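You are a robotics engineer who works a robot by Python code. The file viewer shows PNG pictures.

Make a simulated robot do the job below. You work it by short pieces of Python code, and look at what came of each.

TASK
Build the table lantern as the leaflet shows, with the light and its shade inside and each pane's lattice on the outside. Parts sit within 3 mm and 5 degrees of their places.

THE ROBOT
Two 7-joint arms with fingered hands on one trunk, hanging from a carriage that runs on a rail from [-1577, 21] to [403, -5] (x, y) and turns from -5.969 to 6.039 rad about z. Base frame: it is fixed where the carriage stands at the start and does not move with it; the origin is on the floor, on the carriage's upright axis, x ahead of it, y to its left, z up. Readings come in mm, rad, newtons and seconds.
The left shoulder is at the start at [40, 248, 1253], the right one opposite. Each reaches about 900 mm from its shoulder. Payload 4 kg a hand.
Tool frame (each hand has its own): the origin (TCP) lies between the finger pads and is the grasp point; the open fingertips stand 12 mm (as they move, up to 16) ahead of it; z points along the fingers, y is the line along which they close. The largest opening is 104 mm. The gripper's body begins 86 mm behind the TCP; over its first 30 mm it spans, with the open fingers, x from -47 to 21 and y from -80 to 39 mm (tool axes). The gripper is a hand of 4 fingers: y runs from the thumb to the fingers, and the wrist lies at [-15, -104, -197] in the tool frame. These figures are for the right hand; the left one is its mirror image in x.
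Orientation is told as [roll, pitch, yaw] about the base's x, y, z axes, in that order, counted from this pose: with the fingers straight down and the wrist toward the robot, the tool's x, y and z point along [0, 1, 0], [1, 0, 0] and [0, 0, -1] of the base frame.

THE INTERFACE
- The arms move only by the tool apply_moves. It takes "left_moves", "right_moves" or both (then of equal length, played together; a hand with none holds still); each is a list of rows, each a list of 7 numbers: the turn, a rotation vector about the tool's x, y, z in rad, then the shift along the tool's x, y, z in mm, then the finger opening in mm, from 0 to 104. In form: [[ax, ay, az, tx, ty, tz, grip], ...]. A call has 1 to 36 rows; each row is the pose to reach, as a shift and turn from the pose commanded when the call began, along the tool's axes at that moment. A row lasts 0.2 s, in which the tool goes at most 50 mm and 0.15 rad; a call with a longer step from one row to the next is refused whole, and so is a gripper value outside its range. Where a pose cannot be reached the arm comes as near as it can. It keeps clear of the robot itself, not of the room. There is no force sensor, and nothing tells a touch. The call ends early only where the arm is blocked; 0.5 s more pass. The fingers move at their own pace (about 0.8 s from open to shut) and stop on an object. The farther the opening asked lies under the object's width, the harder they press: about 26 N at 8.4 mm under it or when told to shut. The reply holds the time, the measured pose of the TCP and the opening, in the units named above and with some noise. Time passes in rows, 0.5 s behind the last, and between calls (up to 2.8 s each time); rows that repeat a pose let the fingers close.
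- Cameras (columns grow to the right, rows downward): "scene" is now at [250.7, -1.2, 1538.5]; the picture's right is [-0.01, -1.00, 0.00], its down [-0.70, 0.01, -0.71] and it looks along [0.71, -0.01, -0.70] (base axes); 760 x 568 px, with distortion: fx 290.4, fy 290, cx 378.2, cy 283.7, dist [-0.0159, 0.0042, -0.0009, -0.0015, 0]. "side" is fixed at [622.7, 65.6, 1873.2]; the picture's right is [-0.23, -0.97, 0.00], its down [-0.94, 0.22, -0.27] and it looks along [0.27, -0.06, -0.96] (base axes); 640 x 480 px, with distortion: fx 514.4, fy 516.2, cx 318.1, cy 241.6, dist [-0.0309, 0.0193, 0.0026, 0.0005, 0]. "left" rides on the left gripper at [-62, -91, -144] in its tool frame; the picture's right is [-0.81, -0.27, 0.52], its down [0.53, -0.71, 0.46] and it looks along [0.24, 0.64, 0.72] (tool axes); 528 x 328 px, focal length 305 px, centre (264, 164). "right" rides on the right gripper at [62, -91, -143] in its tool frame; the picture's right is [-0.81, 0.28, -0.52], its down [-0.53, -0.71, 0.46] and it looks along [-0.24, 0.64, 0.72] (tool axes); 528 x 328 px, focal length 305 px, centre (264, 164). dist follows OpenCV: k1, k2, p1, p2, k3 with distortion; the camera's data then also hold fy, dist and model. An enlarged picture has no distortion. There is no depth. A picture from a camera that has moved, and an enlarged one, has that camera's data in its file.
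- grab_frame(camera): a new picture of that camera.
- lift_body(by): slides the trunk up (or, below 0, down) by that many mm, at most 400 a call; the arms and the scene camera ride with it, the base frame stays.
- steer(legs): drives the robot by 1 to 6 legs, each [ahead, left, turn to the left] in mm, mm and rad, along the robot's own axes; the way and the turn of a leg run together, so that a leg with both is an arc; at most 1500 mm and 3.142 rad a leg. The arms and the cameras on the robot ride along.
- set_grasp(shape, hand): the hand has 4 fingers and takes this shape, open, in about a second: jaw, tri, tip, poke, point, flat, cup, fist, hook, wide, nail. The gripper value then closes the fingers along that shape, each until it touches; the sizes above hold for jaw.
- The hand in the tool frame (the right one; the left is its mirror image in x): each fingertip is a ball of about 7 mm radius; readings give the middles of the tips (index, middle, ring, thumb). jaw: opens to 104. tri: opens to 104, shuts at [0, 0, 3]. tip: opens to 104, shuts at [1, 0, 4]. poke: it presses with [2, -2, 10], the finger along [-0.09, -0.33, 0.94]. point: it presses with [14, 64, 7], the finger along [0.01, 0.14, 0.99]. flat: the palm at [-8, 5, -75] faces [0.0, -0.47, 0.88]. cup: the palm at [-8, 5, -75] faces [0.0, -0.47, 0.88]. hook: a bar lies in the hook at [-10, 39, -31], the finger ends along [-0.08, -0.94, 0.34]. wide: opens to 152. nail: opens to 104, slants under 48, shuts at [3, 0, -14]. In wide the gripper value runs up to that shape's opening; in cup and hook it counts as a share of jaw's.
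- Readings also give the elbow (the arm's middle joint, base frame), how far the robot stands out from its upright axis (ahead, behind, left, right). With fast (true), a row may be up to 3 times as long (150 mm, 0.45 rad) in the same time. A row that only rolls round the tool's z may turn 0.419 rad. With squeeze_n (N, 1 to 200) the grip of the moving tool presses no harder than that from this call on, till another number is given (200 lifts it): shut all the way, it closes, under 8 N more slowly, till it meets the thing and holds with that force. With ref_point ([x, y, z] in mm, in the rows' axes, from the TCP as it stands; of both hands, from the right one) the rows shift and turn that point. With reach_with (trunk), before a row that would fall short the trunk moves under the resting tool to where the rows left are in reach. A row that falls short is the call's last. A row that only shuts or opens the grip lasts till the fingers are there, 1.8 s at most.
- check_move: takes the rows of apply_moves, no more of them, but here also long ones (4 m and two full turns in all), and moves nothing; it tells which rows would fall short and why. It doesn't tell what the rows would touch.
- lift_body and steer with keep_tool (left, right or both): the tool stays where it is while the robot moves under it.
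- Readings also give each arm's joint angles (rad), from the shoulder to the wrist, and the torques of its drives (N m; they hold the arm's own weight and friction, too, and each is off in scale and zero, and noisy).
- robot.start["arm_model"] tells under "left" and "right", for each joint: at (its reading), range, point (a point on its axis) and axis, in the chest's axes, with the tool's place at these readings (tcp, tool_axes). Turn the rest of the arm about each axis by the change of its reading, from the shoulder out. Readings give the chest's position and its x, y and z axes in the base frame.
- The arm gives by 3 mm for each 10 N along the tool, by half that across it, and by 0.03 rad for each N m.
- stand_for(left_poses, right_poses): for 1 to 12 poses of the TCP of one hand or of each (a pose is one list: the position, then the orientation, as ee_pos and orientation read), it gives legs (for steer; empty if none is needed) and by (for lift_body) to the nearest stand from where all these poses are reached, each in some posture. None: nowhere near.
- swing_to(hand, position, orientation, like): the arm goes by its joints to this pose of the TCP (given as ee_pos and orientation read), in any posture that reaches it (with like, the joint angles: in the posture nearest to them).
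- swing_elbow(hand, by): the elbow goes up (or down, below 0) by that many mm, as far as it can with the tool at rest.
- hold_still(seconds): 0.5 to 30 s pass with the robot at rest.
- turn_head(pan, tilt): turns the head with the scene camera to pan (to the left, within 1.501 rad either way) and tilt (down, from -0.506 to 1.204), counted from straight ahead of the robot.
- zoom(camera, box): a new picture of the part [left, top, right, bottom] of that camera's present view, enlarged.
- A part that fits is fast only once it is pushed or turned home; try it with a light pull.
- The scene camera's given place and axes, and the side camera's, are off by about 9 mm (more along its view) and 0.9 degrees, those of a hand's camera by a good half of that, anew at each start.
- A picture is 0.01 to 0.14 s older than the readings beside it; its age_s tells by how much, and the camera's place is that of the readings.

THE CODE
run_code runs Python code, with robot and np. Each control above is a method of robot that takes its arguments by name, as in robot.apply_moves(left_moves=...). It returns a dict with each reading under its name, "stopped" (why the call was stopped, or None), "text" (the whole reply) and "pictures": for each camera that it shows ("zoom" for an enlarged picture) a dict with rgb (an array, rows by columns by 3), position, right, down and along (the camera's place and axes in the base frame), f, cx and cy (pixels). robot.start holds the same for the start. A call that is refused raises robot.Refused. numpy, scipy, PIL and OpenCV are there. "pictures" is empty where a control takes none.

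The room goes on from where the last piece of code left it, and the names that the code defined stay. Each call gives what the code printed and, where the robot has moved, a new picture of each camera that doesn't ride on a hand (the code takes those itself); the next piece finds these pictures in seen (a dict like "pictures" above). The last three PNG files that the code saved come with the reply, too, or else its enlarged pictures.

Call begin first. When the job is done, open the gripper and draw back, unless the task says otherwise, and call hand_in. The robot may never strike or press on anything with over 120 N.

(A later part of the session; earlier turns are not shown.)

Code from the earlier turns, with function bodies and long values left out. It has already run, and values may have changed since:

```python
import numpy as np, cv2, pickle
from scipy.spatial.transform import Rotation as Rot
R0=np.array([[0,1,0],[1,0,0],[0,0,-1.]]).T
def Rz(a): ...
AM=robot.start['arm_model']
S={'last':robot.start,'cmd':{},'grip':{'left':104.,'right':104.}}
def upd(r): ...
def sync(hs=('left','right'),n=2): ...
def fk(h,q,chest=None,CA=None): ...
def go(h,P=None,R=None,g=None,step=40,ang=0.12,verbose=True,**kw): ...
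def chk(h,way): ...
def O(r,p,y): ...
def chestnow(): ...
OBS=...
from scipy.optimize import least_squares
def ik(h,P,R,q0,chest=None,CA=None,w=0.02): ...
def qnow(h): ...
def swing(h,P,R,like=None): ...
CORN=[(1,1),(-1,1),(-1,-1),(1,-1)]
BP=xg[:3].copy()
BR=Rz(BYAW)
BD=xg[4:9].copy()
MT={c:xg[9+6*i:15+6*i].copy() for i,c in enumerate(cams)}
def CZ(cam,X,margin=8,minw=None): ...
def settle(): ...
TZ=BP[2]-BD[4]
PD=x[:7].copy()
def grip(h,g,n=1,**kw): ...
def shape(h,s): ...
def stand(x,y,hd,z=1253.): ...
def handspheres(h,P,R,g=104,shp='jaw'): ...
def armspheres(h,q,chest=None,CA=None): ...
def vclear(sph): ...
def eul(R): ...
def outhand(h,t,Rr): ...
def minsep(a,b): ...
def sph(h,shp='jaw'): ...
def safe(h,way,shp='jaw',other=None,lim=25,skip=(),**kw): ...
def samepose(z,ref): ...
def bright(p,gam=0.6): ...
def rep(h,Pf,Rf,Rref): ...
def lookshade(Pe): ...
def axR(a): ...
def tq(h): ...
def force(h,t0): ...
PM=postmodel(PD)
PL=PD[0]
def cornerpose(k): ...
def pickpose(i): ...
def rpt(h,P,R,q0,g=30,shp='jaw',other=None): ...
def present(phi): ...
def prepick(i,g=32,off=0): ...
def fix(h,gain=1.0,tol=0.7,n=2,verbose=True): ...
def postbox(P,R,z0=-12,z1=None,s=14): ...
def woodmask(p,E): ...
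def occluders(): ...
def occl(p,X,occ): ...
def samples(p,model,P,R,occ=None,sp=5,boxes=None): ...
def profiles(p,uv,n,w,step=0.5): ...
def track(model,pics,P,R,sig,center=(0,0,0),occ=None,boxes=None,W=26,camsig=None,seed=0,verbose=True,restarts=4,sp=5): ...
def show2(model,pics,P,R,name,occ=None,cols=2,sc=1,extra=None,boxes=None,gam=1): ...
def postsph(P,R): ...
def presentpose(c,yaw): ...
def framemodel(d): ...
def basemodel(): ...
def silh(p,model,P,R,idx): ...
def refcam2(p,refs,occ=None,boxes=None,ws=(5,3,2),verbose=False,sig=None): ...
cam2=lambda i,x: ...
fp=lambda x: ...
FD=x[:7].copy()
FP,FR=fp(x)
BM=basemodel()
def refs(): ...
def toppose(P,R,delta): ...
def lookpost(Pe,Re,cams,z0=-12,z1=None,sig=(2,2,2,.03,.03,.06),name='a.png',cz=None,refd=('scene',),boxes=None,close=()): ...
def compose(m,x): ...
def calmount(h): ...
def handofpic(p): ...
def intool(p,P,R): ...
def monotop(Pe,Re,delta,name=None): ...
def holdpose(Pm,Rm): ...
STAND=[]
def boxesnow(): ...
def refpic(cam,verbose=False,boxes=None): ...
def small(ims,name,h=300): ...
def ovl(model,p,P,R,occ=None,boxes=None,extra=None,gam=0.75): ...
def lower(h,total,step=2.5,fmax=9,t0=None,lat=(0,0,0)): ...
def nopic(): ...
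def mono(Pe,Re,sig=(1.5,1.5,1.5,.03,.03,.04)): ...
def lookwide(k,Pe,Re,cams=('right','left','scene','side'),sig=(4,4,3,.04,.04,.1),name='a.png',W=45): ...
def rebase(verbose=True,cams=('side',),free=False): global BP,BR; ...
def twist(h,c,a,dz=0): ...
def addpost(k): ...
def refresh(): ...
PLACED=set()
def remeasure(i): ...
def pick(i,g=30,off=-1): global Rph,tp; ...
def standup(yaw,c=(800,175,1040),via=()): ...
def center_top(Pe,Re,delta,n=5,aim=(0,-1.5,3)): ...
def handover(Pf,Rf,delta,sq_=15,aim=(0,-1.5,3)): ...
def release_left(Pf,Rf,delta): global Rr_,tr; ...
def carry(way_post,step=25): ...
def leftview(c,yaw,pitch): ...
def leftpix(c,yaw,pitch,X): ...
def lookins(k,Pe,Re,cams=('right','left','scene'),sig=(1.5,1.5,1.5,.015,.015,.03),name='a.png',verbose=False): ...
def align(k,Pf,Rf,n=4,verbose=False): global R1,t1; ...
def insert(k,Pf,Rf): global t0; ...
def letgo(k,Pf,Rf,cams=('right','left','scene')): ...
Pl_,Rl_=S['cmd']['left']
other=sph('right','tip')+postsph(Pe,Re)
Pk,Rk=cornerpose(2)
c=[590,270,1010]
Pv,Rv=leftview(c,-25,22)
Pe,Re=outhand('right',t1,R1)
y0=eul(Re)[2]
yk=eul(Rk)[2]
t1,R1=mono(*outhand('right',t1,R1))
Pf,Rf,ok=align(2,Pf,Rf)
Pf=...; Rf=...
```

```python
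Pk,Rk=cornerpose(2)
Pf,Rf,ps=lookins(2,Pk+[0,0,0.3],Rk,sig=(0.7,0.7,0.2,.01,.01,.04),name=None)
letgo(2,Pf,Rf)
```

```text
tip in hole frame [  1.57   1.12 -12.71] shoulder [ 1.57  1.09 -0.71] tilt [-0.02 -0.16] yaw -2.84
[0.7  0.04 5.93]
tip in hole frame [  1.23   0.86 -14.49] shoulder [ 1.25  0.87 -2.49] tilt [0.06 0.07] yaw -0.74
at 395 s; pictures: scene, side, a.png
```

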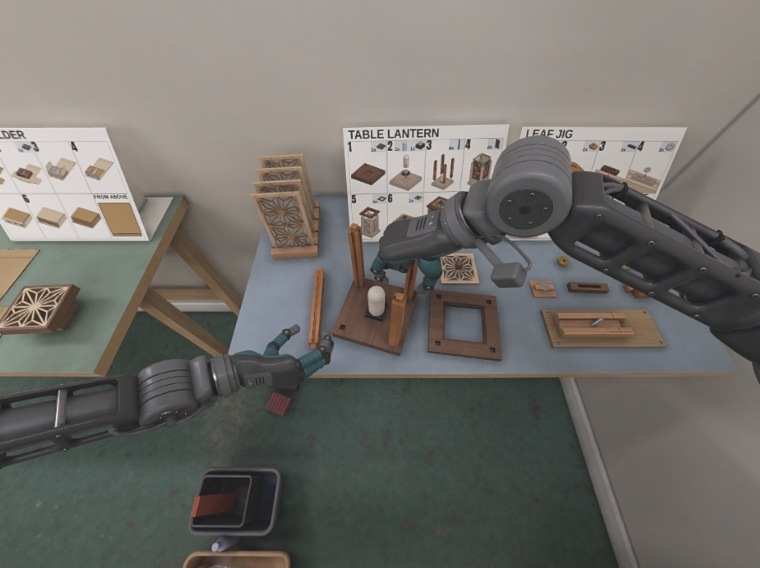

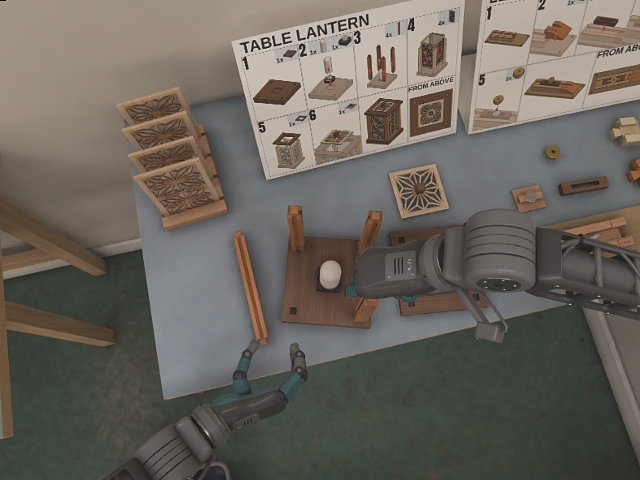

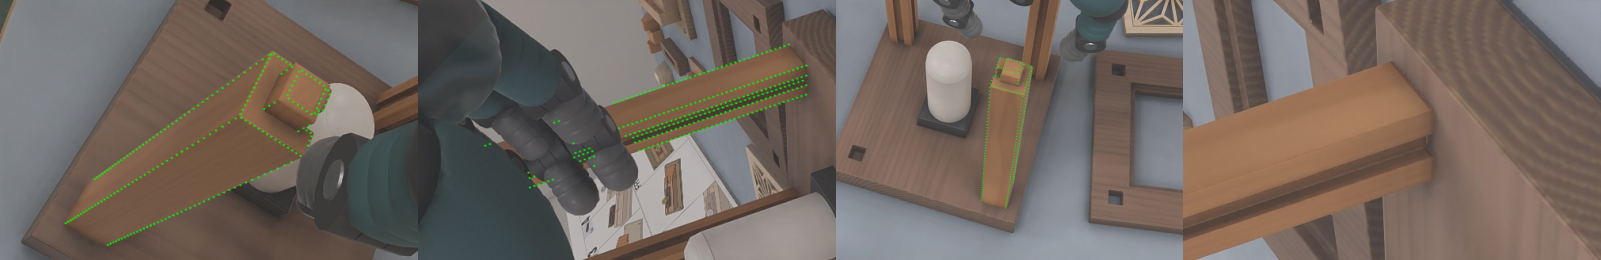

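```python
safe('right',[([735,-80,1230],O(0,0,60),None),([770,-120,1240],O(0,0,25),None)],'tip',lim=20,verbose=False)
PG,RG=pickpose(3)
safe('left',[([720,200,1060],present(-25),None),([790,270,1060],RG,32)],other=sph('right','tip'),verbose=False)
rebase(False); refresh(); remeasure(3)
pick(3,g=32,off=0)
Pf,Rf=standup(205,c=(790,185,1040))
Pf,Rf=handover(Pf,Rf,180,aim=(0,-3,3))
```

```text
path {'post2': 57} 0.0 every row is in reach
path {} 12.08 left hand would fall short: row 2 (row 2: joint 2, 7 at its end (1 is at the shoulder); short by 43.0 mm and 0.716 rad; another posture of the arm reaches the last pose; with reach_with the robot looks for a place from which the rows are in reach)
Traceback (most recent call last):
  File "code97", line 4, in <module>
    safe('left',[([720,200,1060],present(-25),None),([790,270,1060],RG,32)],other=sph('right','tip'),verbose=False)
    ~~~~^^^^^^^^^^^^^^^^^^^^^^^^^^^^^^^^^^^^^^^^^^^^^^^^^^^^^^^^^^^^^^^^^^^^^^^^^^^^^^^^^^^^^^^^^^^^^^^^^^^^^^^^^^^
AssertionError: unsafe
at 397 s; pictures: scene, side
```

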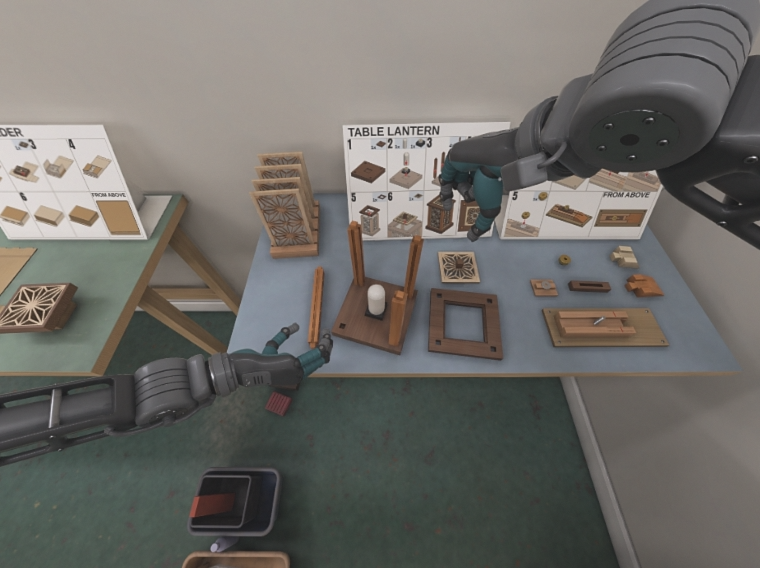

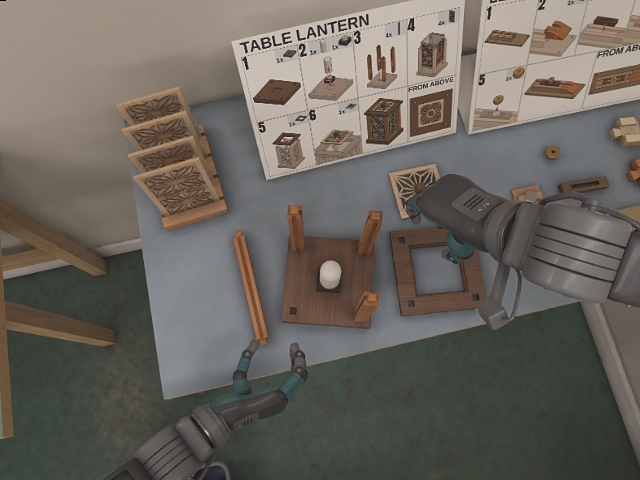

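```python
print(qnow('left'))
def swingcheck(h,q1,g=50,other=None):
    q=qnow(h); out=[]
    for s in np.linspace(0,1,11):
        qq=q+(q1-q)*s; Pq,Rq,_,_=fk(h,qq,*chestnow()); sp=handspheres(h,Pq,Rq,g)+armspheres(h,qq); c=vclear(sp)
        out.append((round(min(c.values())),minsep(sp,other) if other else None))
    return out
P1=np.array([730,290,1130.]); R1_=S['cmd']['left'][1]
safe('left',[(P1,R1_,None)],other=sph('right','tip'))
q=qnow('left'); alt=q.copy(); alt[5]*=-1; alt[4]+=np.pi if q[4]<0 else -np.pi; alt[6]+=np.pi if q[6]<0 else -np.pi
print(alt); 
Rt=O(0,-20,-60); qt,e=ik('left',P1,Rt,np.array([1.2,1.2,-1.0,2.0,1.5,-1.0,-0.3])); print(qt,e,swingcheck('left',qt))
```

```text
[-1.13  1.91  0.54  2.32 -1.88 -0.24  1.78]
path {} 0.0 every row is in reach
left pos [ 729.1  292.7 1130.8] ori [  68.1    0.1 -114.8] open 50.2 err [-0.9  2.7  0.8] [-0.   -0.14  0.18] q [-0.15  2.27 -0.42  2.11 -2.37 -0.86  2.59] elb [ 356.  499. 1457.]
[-0.15  2.27 -0.42  2.11  0.77  0.86 -0.55]
[ 1.11  1.56 -1.07  2.01  2.27 -0.83 -0.85] 5.6444615281998775e-05 [(230, None), (259, None), (286, None), (312, None), (315, None), (307, None), (295, None), (285, None), (210, None), (185, None), (223, None)]
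at 399 s; pictures: scene, side
```

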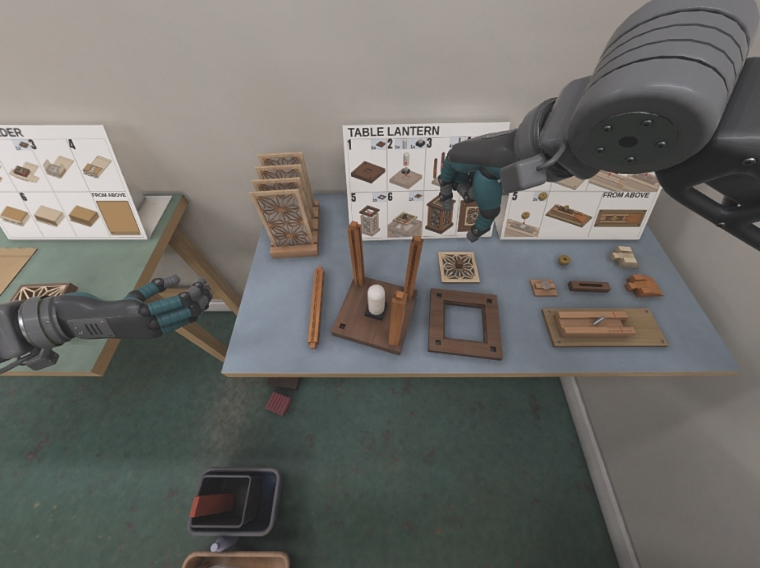

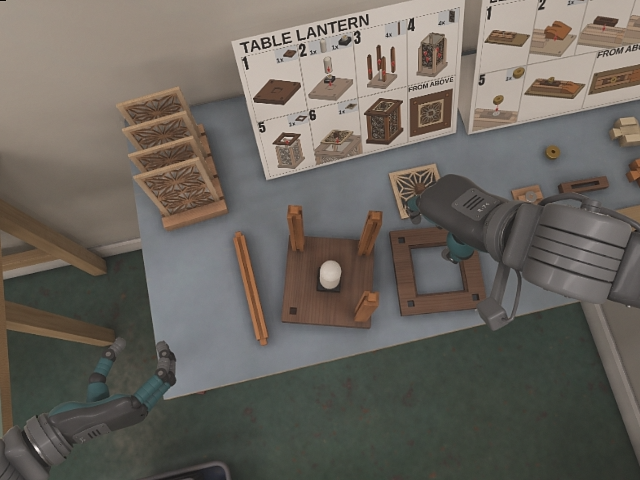

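```python
try: swing('left',P1,Rt,qt)
except robot.Refused as e: print('refused',e); raise
sync(('left',),1)
safe('left',[([790,270,1060],RG,32)],other=sph('right','tip'),verbose=False)
rebase(False); refresh(); remeasure(3)
pick(3,g=32,off=0)
Pf,Rf=standup(205,c=(790,185,1040))
Pf,Rf=handover(Pf,Rf,180,aim=(0,-3,3))
```

```text
left pos [ 729.   290.  1129.8] ori [  0.1 -20.1 -60.3] open 50.2 err [-1.   0.  -0.2] [-0.07 -0.1  -0.26] q [ 0.87  1.56 -0.82  2.    2.27 -0.84 -0.85] elb [ 330.  567. 1266.]
path {} 0.0 every row is in reach
base moved [-0.02  0.02 -0.  ] 0.01
post 3 [-0.03 -3.26] 0.7
path {'table': 40, 'base': 40, 'posts': 18, 'post0': 50} 0.0 every row is in reach
at grasp [-0.39  1.77 -0.56] [ 0.5  -0.89 -0.24]
16.9 [[-5.8, 17.4, 4.6], [10.8, 16.5, 4.1], [27.8, 15.0, 0.0], [-0.4, -15.5, 3.0]]
track 5.27 [('left', 306, 0.33, [-0.9, -0.3]), ('scene', 449, 0.17, [-0.6, 0.4]), ('side', 418, 0.21, [-0.1, -0.2])]
post [ 714.71  252.73 1036.84] [147.94 -88.35  36.07]
in left hand [ 0.82  4.89 -0.87] [-0.77 -1.17 -2.99]
post clearance 31
path {} 0.0 every row is in reach
left pos [ 783.7  184.5 1036.7] ori [ 91.2   2.6 -64.1] open 17.6 err [-1.85  1.99  0.49] [-0.32 -0.14  0.05] q [ 0.41  0.98 -1.04  2.26 -0.77 -0.94 -0.02] elb [ 391.  497. 1083.]
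track 3.97 [('left', 258, 0.14, [-0.6, -0.8]), ('right', 100, 1.11, [0.7, -0.0]), ('scene', 538, 0.35, [-0.8, 0.3]), ('side', 301, 0.44, [1.1, -1.2])]
post [790.7  183.21 942.39] [   1.7     0.71 -155.6 ]
path {'other': 21} 0.0 every row is in reach
track 3.8 [('right', 387, 0.2, [-0.0, -0.0]), ('right', 366, 0.24, [0.0, 0.0])]
mono: post at fingertips [-3.88  2.68 57.19] [1.53 2.35 1.5 ]
track 4.19 [('right', 393, 0.18, [-0.0, -0.0]), ('right', 324, 0.19, [0.0, 0.0])]
mono: post at fingertips [ 0.31 -2.51  1.48] [0.42 1.62 0.73]
16.5 [[1.7, 12.6, 3.6], [-8.5, -2.8, -58.4], [-25.0, -4.7, -64.9], [-0.4, -16.5, 2.0]]
track 4.31 [('right', 350, 0.16, [-0.0, -0.0]), ('right', 279, 0.15, [0.0, 0.0])]
mono: post at fingertips [ 1.13 -4.37  1.37] [-0.46  1.21  1.09]
at 431 s; pictures: scene, side, a.png
```

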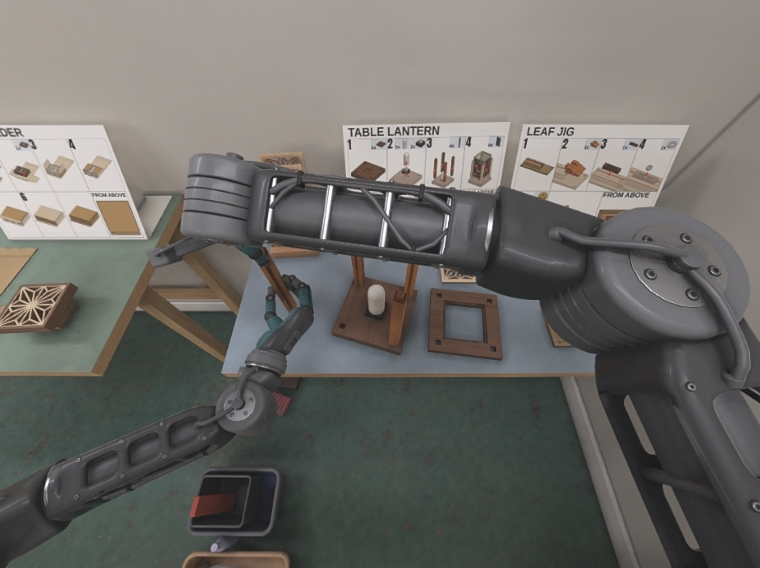

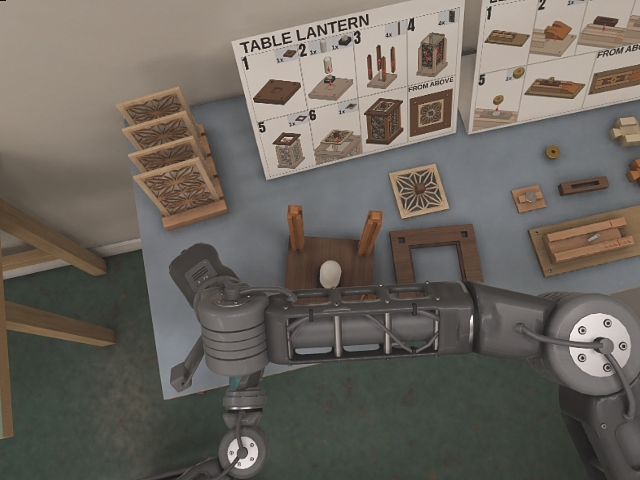

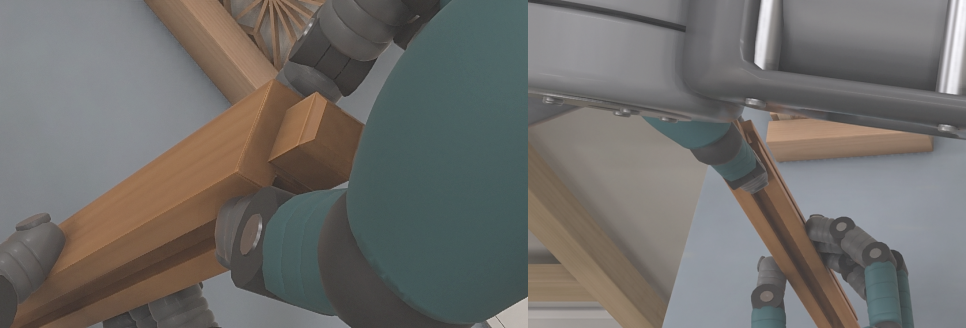

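```python
t1,R1=release_left(Pf,Rf,180)
Pe,Re=outhand('right',t1,R1); Pk,Rk=cornerpose(1)
c=[520,230,1010]; print(leftpix(c,10,15,[Pk,Pk+[0,0,200],BP]),leftview(c,10,15)[0])
safe('left',[(*leftview(c,10,15),None)],other=sph('right','tip')+postsph(Pe,Re),lim=10)
y0=eul(Re)[2]; yk=eul(Rk)[2]; print(y0,yk)
carry([(Pk+[0,60,60],Rk),(Pk+[0,0,24],Rk)]); fix('right',n=1)
t1,R1=mono(*outhand('right',t1,R1))
Pf,Rf,ps=lookins(1,*outhand('right',t1,R1),verbose=True)
```

```text
t 434.1 grip [ 0.8 -4.2  2.1] tip [ 8.5 -8.3] yaw 0.78 16.5
[[395.0, 100.0], [201.0, 184.0], [354.0, 74.0]] [ 692.44  166.64 1033.1 ]
path {'other': 59} 1.09 left hand would fall short: row 1 (row 1: joint 4 at its end (1 is at the shoulder); short by 13.0 mm and 0.14 rad; the last pose is in reach with the trunk moved by 50.0 mm; with reach_with the robot looks for a place from which the rows are in reach)
Traceback (most recent call last):
  File "code100", line 5, in <module>
    safe('left',[(*leftview(c,10,15),None)],other=sph('right','tip')+postsph(Pe,Re),lim=10)
    ~~~~^^^^^^^^^^^^^^^^^^^^^^^^^^^^^^^^^^^^^^^^^^^^^^^^^^^^^^^^^^^^^^^^^^^^^^^^^^^^^^^^^^^
AssertionError: unsafe
at 434 s; pictures: scene, side, 1616_zoom.png, 1618_zoom.png
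```

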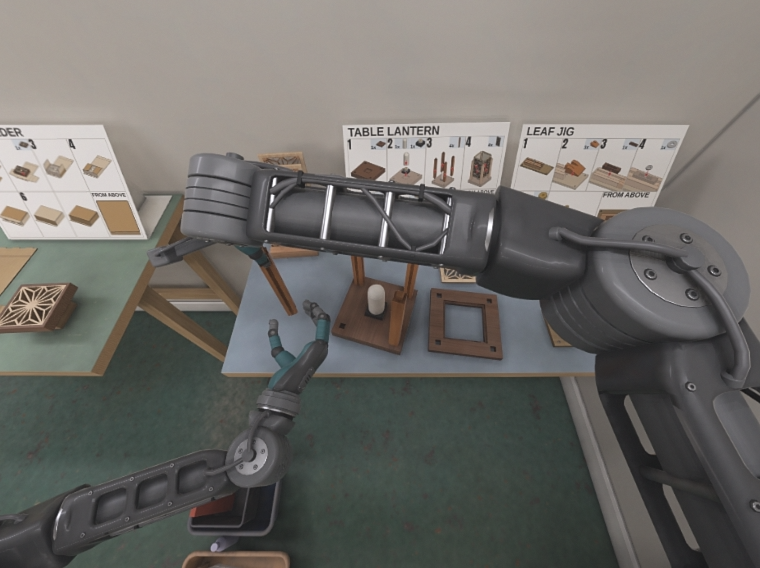

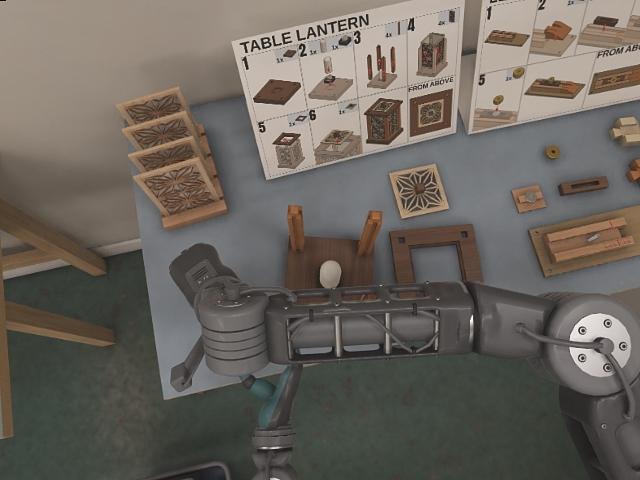

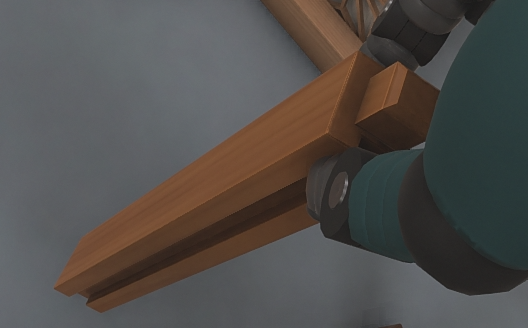

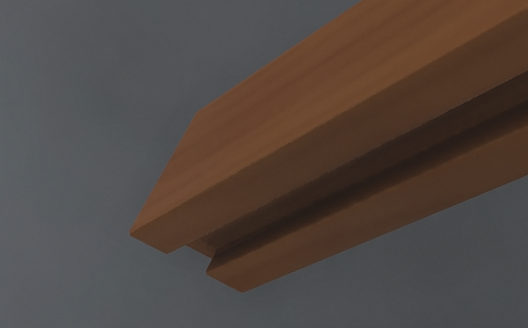

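```python
c=[550,300,990]; print(leftpix(c,8,10,[Pk,Pk+[0,0,200],BP]),leftview(c,8,10)[0])
safe('left',[(np.array([705,200,1030]),Rz(-0.15)@S['cmd']['left'][1],None),(*leftview(c,8,10),None)],other=sph('right','tip')+postsph(Pe,Re),lim=10)
y0=eul(Re)[2]; yk=eul(Rk)[2]; print(y0,yk)
carry([(Pk+[10,60,60],Rk),(Pk+[0,0,24],Rk)]); fix('right',n=1)
t1,R1=mono(*outhand('right',t1,R1))
Pf,Rf,ps=lookins(1,*outhand('right',t1,R1),verbose=True)
```

```text
[[360.0, 34.0], [179.0, 130.0], [329.0, 23.0]] [ 717.53  230.3  1026.86]
path {'other': 36} 0.0 every row is in reach
left pos [ 717.2  230.5 1026.8] ori [ 79.9   0.1 -81.9] open 49.3 err [-0.33  0.2  -0.06] [0.05 0.08 0.07] q [ 0.27  1.51 -0.97  2.42 -0.99 -0.55  0.63] elb [ 326.  563. 1226.]
-156.3 -108.26
post clearance {'table': 30, 'base': 4, 'posts': 34, 'light': 45}
path {} 0.0 every row is in reach
right pos [ 770.7   81.9 1109.6] ori [-2.6 -1.2 72.7] open 16.2 err [ 0.67  0.33 -0.78] [-0.08 -0.5   0.18] q [ 1.56  0.37 -1.45  1.62  1.54 -1.02 -0.04] elb [ 603. -344. 1266.]
  t 439.4 grip [ 1.2 -4.3  2. ] tip [11.6 -7.5] yaw 1.79 16.2
  pre right [-1.18 -2.66 -1.14]
refcam right 57 [-0.03  0.   -0.04] [ 0.11 -0.02 -0.37] 0.09
  pre left [-2.87 -0.78 -3.53]
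refcam left 92 [0.02 0.24 0.17] [ 0.48 -0.    0.1 ] 0.3
refcam left 41 [-0. -0. -0.] [ 3.05 -1.02 -0.  ] 0.45
refcam scene 1072 [-0.5   0.24 -0.26] [0.41 0.13 0.09] 0.19
track 3.59 [('right', 428, 0.3, [0.0, -0.0]), ('right', 514, 0.47, [0.9, 0.6]), ('left', 136, 0.76, [-0.0, -0.1]), ('left', 177, 0.76, [-0.2, -0.5]), ('scene', 414, 0.32, [-1.1, 0.4]), ('scene', 359, 0.27, [-1.0, 0.4])]
tip in hole frame [-1.18  4.7  12.07] shoulder [-1.04  4.73 24.07] tilt [0.68 0.13] yaw -0.79
at 439 s; pictures: scene, side, a.png
```

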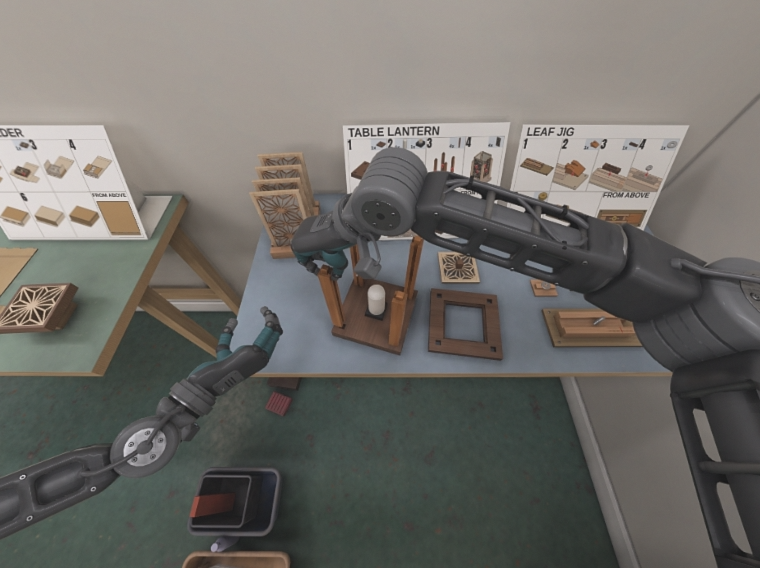

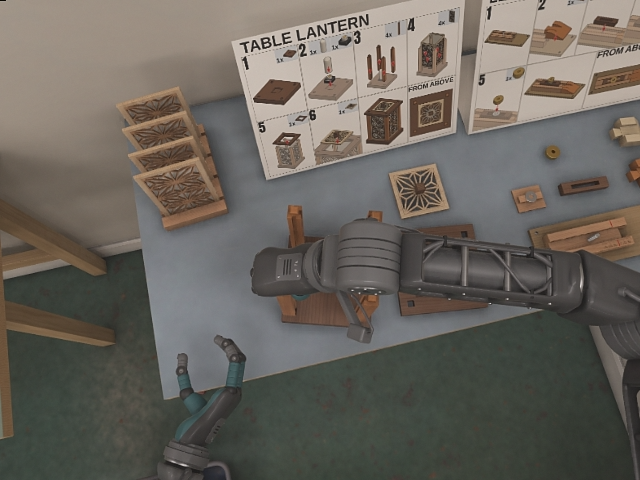

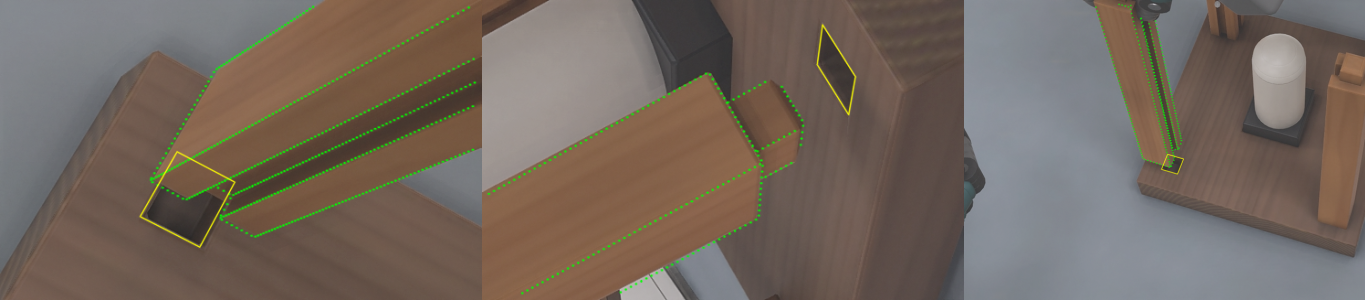

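```python
Pf,Rf,ok=align(1,Pf,Rf,n=5); print(ok)
if ok:
    Pf,Rf,sunk=insert(1,Pf,Rf)
    if sunk>9:
        Pf,Rf,ps=lookins(1,Pk+[0,0,0.3],Rk,sig=(0.7,0.7,0.2,.01,.01,.04),name=None)
```

```text
t 440.9 grip [ 1.3 -4.3  2.1] tip [14.  -7.8] yaw 1.84 16.2
tip in hole frame [-3.61  0.4   5.28] shoulder [-3.42  0.41 17.28] tilt [0.9  0.03] yaw -0.34
  t 441.9 grip [ 1.3 -4.3  2. ] tip [15.  -7.7] yaw 1.92 16.2
tip in hole frame [ 0.99 -1.07  4.22] shoulder [ 0.97 -1.03 16.22] tilt [-0.07  0.15] yaw 0.33
  t 442.9 grip [ 1.2 -4.3  2. ] tip [15.2 -7.7] yaw 1.93 16.2
tip in hole frame [-0.46 -0.25  3.03] shoulder [-0.51 -0.26 15.03] tilt [-0.24 -0.04] yaw 0.36
True
8.2 [-0.07 -0.42  0.37]
    (2.5, np.float64(2.3), [-0.2, -0.9, 0.3])
    (5.0, np.float64(4.6), [-0.2, -0.1, 0.1])
    (7.5, np.float64(7.8), [-0.3, -1.0, 2.8])
    (10.0, np.float64(8.3), [0.6, 0.1, 3.2])
    (12.5, np.float64(8.7), [0.2, -1.2, 7.6])
    (15.0, np.float64(8.3), [0.4, -0.1, 9.8])
sunk 13.471646736081084
tip in hole frame [  0.76   0.51 -14.22] shoulder [ 0.77  0.63 -2.22] tilt [0.05 0.57] yaw 0.83
tip in hole frame [  0.57   0.37 -11.9 ] shoulder [0.64 0.51 0.1 ] tilt [0.3  0.69] yaw 1.0
at 449 s; pictures: scene, side, a.png
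```

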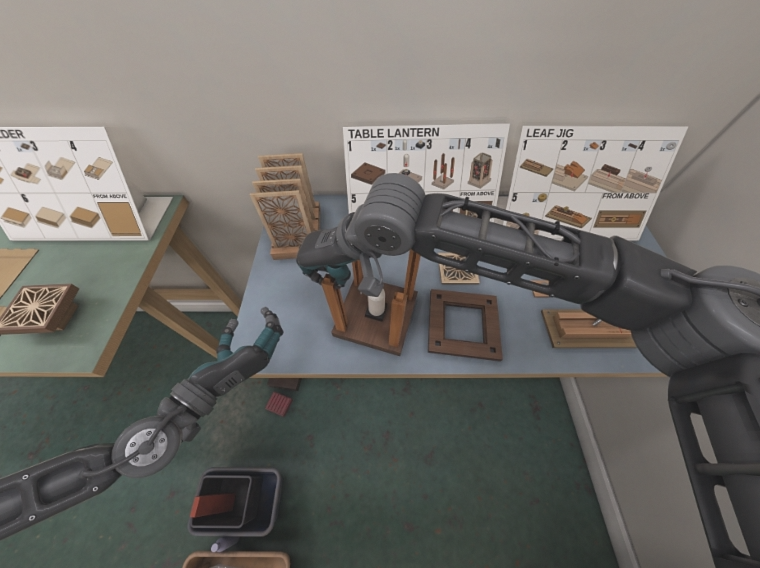

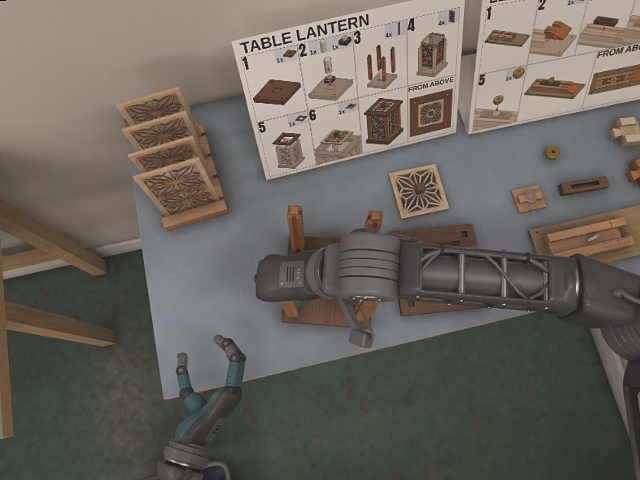

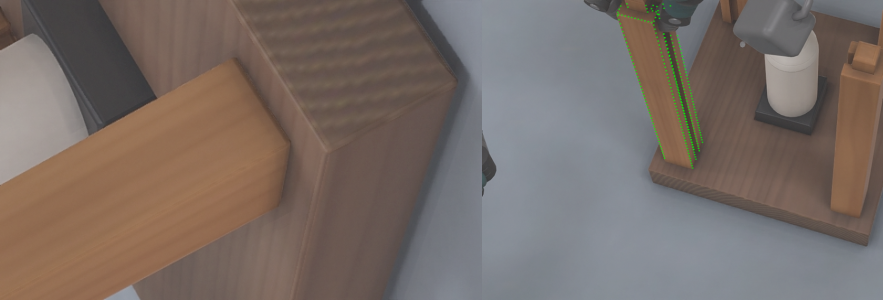

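```python
letgo(1,Pf,Rf)
safe('right',[([770,40,1230],O(0,0,60),None),([740,-300,1220],O(0,0,30),None)],'tip',lim=20,verbose=False); settle()
rebase(); refresh(); OBS.pop('posts',None)
def checkposts(cams=('side','scene'),name='a.png',extra_boxes=()):
    occ=occluders(); rf={c:refpic(c,boxes=STAND+list(extra_boxes)) for c in cams}; out={}; ims=[]
    for k in range(4):
        Pk,Rk=cornerpose(k); bx=[(BM[1],BP,BR)]+[s for j,s in zip(sorted(PLACED),STAND) if j!=k]+list(extra_boxes)
        ps=[samepose(CZ(c,postbox(Pk,Rk),margin=3),rf[c]) for c in cams]
        Pf,Rf=track(PM,ps,Pk+[0,0,.2],Rk,(.4,.4,.2,.008,.008,.03),(0,0,0),occ,bx,camsig={c:1e-4 for c in cams},verbose=False); out[k]=(Pf,Rf)
        print(k,'foot',BR.T@(Pf-Pk),'top',BR.T@(Pf+Rf@[0,0,PL]-Pk-[0,0,PL]),'yaw',eul(Rk.T@Rf)[2])
    return out
PP=checkposts()
X=np.array([BP+BR@[a*90,b*90,z] for a,b in CORN for z in (0,220)])
small([bright(CZ('side',X,margin=2),.8),bright(CZ('scene',X,margin=2),.8)],'a.png',480)
```

```text
[0.19 0.11 4.26]
tip in hole frame [  0.46   0.07 -14.11] shoulder [ 0.57  0.17 -2.11] tilt [0.54 0.47] yaw 0.21
path {'post1': 49} 0.0 every row is in reach
track 4.72 [('side', 324, 0.2, [-0.0, 0.0])]
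base moved [-0.02 -0.04  0.  ] -0.02
0 foot [-0.2   0.1   0.98] top [-1.14 -0.14  0.98] yaw 0.12
1 foot [-0.11  0.07  0.75] top [-0.96 -0.19  0.74] yaw -0.06
2 foot [-0.25  0.1   1.24] top [-1.15 -0.14  1.24] yaw -0.23
3 foot [-0.49  0.12  1.23] top [-1.28 -0.11  1.23] yaw -0.19
at 457 s; pictures: scene, side, a.png
```

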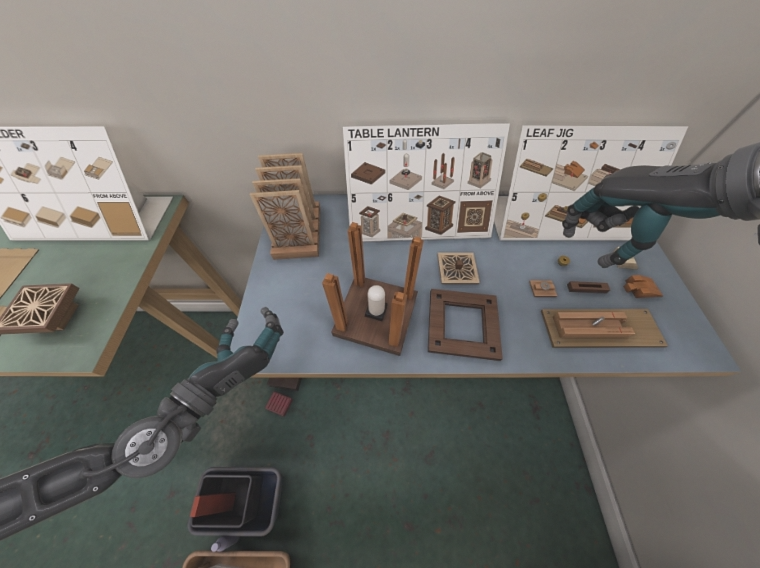

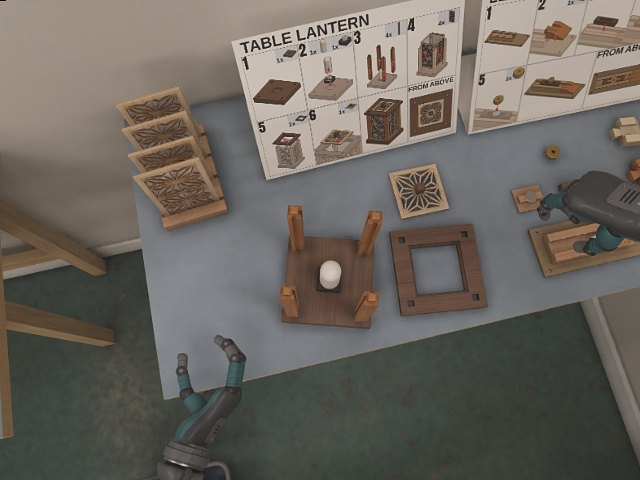

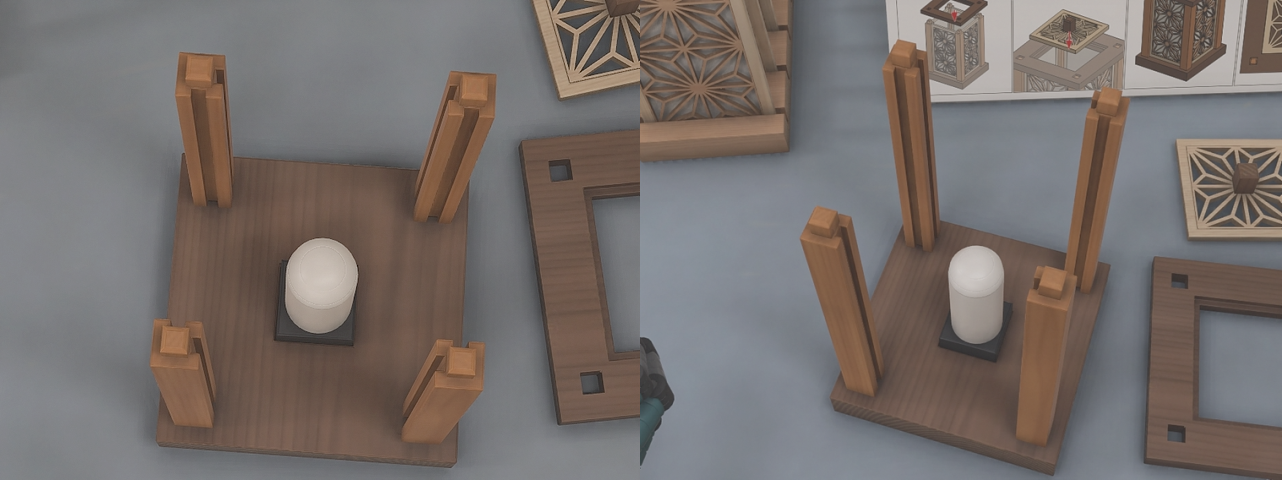

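```python
import pickle
def save_state():
    pickle.dump(dict(MT=MT,BP=BP,BR=BR,BD=BD,PD=PD,FD=FD,FP=FP,FR=FR,TZ=TZ),open('state.pkl','wb'))
save_state()
BY=eul(BR)[2]; print(BP,BY)
SIDES={'near':0,'left':-90,'right':90,'far':-180,'far+':180}
def sidepose(name):
    # pane frame: origin bottom middle, +x toward the inside (paper side), z up
    R=BR@Rz(np.radians(SIDES[name])); return BP+R@[-BD[1]/2,0,0],R
lo,hi=np.array(AM['left']['range']).T
def ikm(h,P,R,q0,stn):
    lo,hi=np.array(AM[h]['range']).T; mid=(lo+hi)/2; half=(hi-lo)/2
    def f(q):
        P1,R1,_,_=fk(h,q,*stn); return np.r_[(P1-P)/10,Rot.from_matrix(R1@R.T).as_rotvec()*20,0.3*np.maximum(0,np.abs(q-mid)-half+0.5)]
    s=least_squares(f,np.clip(q0,lo+.01,hi-.01),bounds=(lo,hi),max_nfev=40); return s.x,np.linalg.norm(s.fun[:6]),min((s.x-lo).min(),(hi-s.x).min())
for name in SIDES:
    P,R=sidepose(name); best=[]
    q0=np.array([1.3,0.8,-1.1,1.8,1.1,-1.5,1.0+np.radians(SIDES[name]+BY)*0.9])
    for x_ in (250,400):
      for hd in (-0.6,-0.3,0,0.3):
        for z_ in (1350,1480,1620):
            stn=stand(x_,-3,hd,z_); ms=[];q=q0
            for zz in (1310,1090):
                q,e,m=ikm('left',np.r_[P[:2],zz],R@R0,q,stn); ms.append(m if e<0.1 else -e)
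            best.append((round(min(ms),2),x_,hd,z_,np.round(q,1).tolist()))
    best.sort(reverse=True); print(name); [print('   ',b) for b in best[:3]]; print('    plain:',[b for b in best if b[1]==250 and b[2]==0])
nopic()
```

```text
[808.9   -3.27 889.41] -18.28
near
    (np.float64(0.61), 250, 0.3, 1350, [1.4, 0.2, -1.6, 1.8, 0.9, -1.2, 1.0])
    (np.float64(0.6), 250, 0.3, 1480, [1.2, 0.2, -1.7, 1.6, 0.7, -1.0, 1.1])
    (np.float64(0.53), 250, 0, 1620, [0.8, 0.5, -1.5, 1.6, 0.3, -0.9, 1.2])
    plain: [(np.float64(0.53), 250, 0, 1620, [0.8, 0.5, -1.5, 1.6, 0.3, -0.9, 1.2]), (np.float64(0.49), 250, 0, 1350, [1.4, 0.6, -1.6, 2.0, 0.8, -1.3, 1.2]), (np.float64(0.47), 250, 0, 1480, [1.2, 0.6, -1.6, 1.9, 0.5, -1.1, 1.2])]
left
    (np.float64(0.75), 250, -0.3, 1620, [0.8, 0.7, -1.2, 1.0, 1.8, -1.0, -1.6])
    (np.float64(0.71), 250, -0.6, 1620, [0.6, 1.1, -1.3, 1.4, 2.1, -0.8, -1.6])
    (np.float64(0.68), 400, 0, 1620, [0.7, 0.5, -1.2, 1.4, 1.5, -1.0, -1.3])
    plain: [(np.float64(0.5), 250, 0, 1480, [1.1, 0.3, -1.2, 1.0, 1.7, -1.3, -1.4]), (np.float64(0.46), 250, 0, 1350, [1.5, 0.5, -1.6, 1.2, 2.1, -1.3, -1.3]), (np.float64(-0.11), 250, 0, 1620, [1.0, -0.0, -1.4, 0.2, 1.9, -1.2, -1.9])]
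right
    (np.float64(0.24), 250, -0.3, 1620, [1.1, 0.0, -1.9, 0.9, 1.0, -1.6, 2.6])
    (np.float64(0.23), 250, -0.3, 1480, [1.6, 0.1, -2.1, 1.3, 1.5, -1.6, 2.8])
    (np.float64(0.2), 250, -0.3, 1350, [1.9, 0.1, -2.2, 1.5, 1.8, -1.6, 2.7])
    plain: [(np.float64(0.13), 250, 0, 1480, [1.4, -0.3, -2.0, 0.9, 1.3, -1.7, 2.5]), (np.float64(0.11), 250, 0, 1350, [1.8, -0.2, -2.1, 1.1, 1.6, -1.7, 2.5]), (np.float64(-1.2), 250, 0, 1620, [0.9, -0.4, -1.6, 0.4, 0.6, -1.5, 2.3])]
far
    (np.float64(0.4), 400, -0.6, 1620, [1.2, 0.7, -1.9, 1.3, 1.9, -1.3, -2.4])
    (np.float64(0.35), 400, -0.3, 1620, [1.1, 0.2, -1.9, 0.9, 1.9, -1.5, -2.5])
    (np.float64(0.31), 400, -0.6, 1480, [1.5, 0.8, -2.1, 1.7, 2.1, -1.4, -2.2])
    plain: [(np.float64(-6.06), 250, 0, 1480, [1.4, -0.4, -2.4, 0.2, 2.4, -1.7, -3.0]), (np.float64(-6.49), 250, 0, 1350, [1.6, -0.4, -2.3, 0.2, 2.4, -1.9, -3.0]), (np.float64(-9.17), 250, 0, 1620, [1.1, -0.3, -1.7, 0.2, 1.6, -1.4, -3.0])]
far+
    (np.float64(-6.65), 250, -0.3, 1620, [1.1, -0.1, -2.6, 0.0, 2.6, -1.6, 3.0])
    (np.float64(-7.75), 250, -0.3, 1480, [1.3, -0.1, -2.6, 0.0, 2.6, -1.9, 3.0])
    (np.float64(-7.79), 250, 0, 1480, [1.3, -0.4, -2.6, 0.0, 2.5, -1.7, 3.0])
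    plain: [(np.float64(-7.79), 250, 0, 1480, [1.3, -0.4, -2.6, 0.0, 2.5, -1.7, 3.0]), (np.float64(-9.1), 250, 0, 1350, [1.5, -0.4, -2.6, 0.0, 2.6, -2.0, 3.0]), (np.float64(-9.73), 250, 0, 1620, [1.0, -0.4, 0.4, 0.2, -0.5, -1.5, 3.0])]
at 457 s; pictures: n.png
```

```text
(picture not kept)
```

```python
P1=np.array([720,300,1150.]); safe('left',[(P1,S['cmd']['left'][1],None)],verbose=False)
Rt=O(0,0,-10); qt,e=ik('left',P1,Rt,np.array([1.4,1.3,-1.2,2.1,1.2,-1.3,0.6])); sc_=swingcheck('left',qt); print(qt,e,sc_); assert min(s[0] for s in sc_)>100
swing('left',P1,Rt,qt)
shape('left','tri'); grip('left',30)
def restand(x=None,hd=None,z=None,keep=None,pan=None,tilt=None):
    kw={} if keep is None else {'keep_tool':keep}
    def lift():
        dz=z-S['last']['chest position'][2]
        if abs(dz)>8: upd(robot.lift_body(by=float(dz),**kw))
    up=z is not None and z>S['last']['chest position'][2]
    if up: lift()
    x0,y0,h0=S['last']['robot x, y, heading']; legs=[]
    if x is not None and abs(x-x0)>8:
        d=np.array([x-x0,-0.0131*(x-x0)]); legs.append([float(d[0]*np.cos(h0)+d[1]*np.sin(h0)),float(-d[0]*np.sin(h0)+d[1]*np.cos(h0)),0])
    if hd is not None and abs(hd-h0)>0.02: legs.append([0,0,float(hd-h0)])
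    if legs: upd(robot.steer(legs=legs,**kw))
    if z is not None and not up: lift()
    if pan is not None: upd(robot.turn_head(pan=pan,tilt=tilt))
    sync(n=1); r=S['last']; print('stand',r['robot x, y, heading'],r['chest position'],r['left_ee_pos'],r['right_ee_pos'])
restand(397,-0.5,1550,pan=0.6,tilt=1.15)
```

```text
path {} 0.16 left hand would fall short: row 1 (row 1: joint 4 at its end (1 is at the shoulder); short by 46.0 mm and 0.0 rad; the last pose is in reach with the trunk moved by 50.0 mm; with reach_with the robot looks for a place from which the rows are in reach)
Traceback (most recent call last):
  File "code105", line 2, in <module>
    P1=np.array([720,300,1150.]); safe('left',[(P1,S['cmd']['left'][1],None)],verbose=False)
                                  ~~~~^^^^^^^^^^^^^^^^^^^^^^^^^^^^^^^^^^^^^^^^^^^^^^^^^^^^^^
AssertionError: unsafe
at 457 s; pictures: scene, side
```

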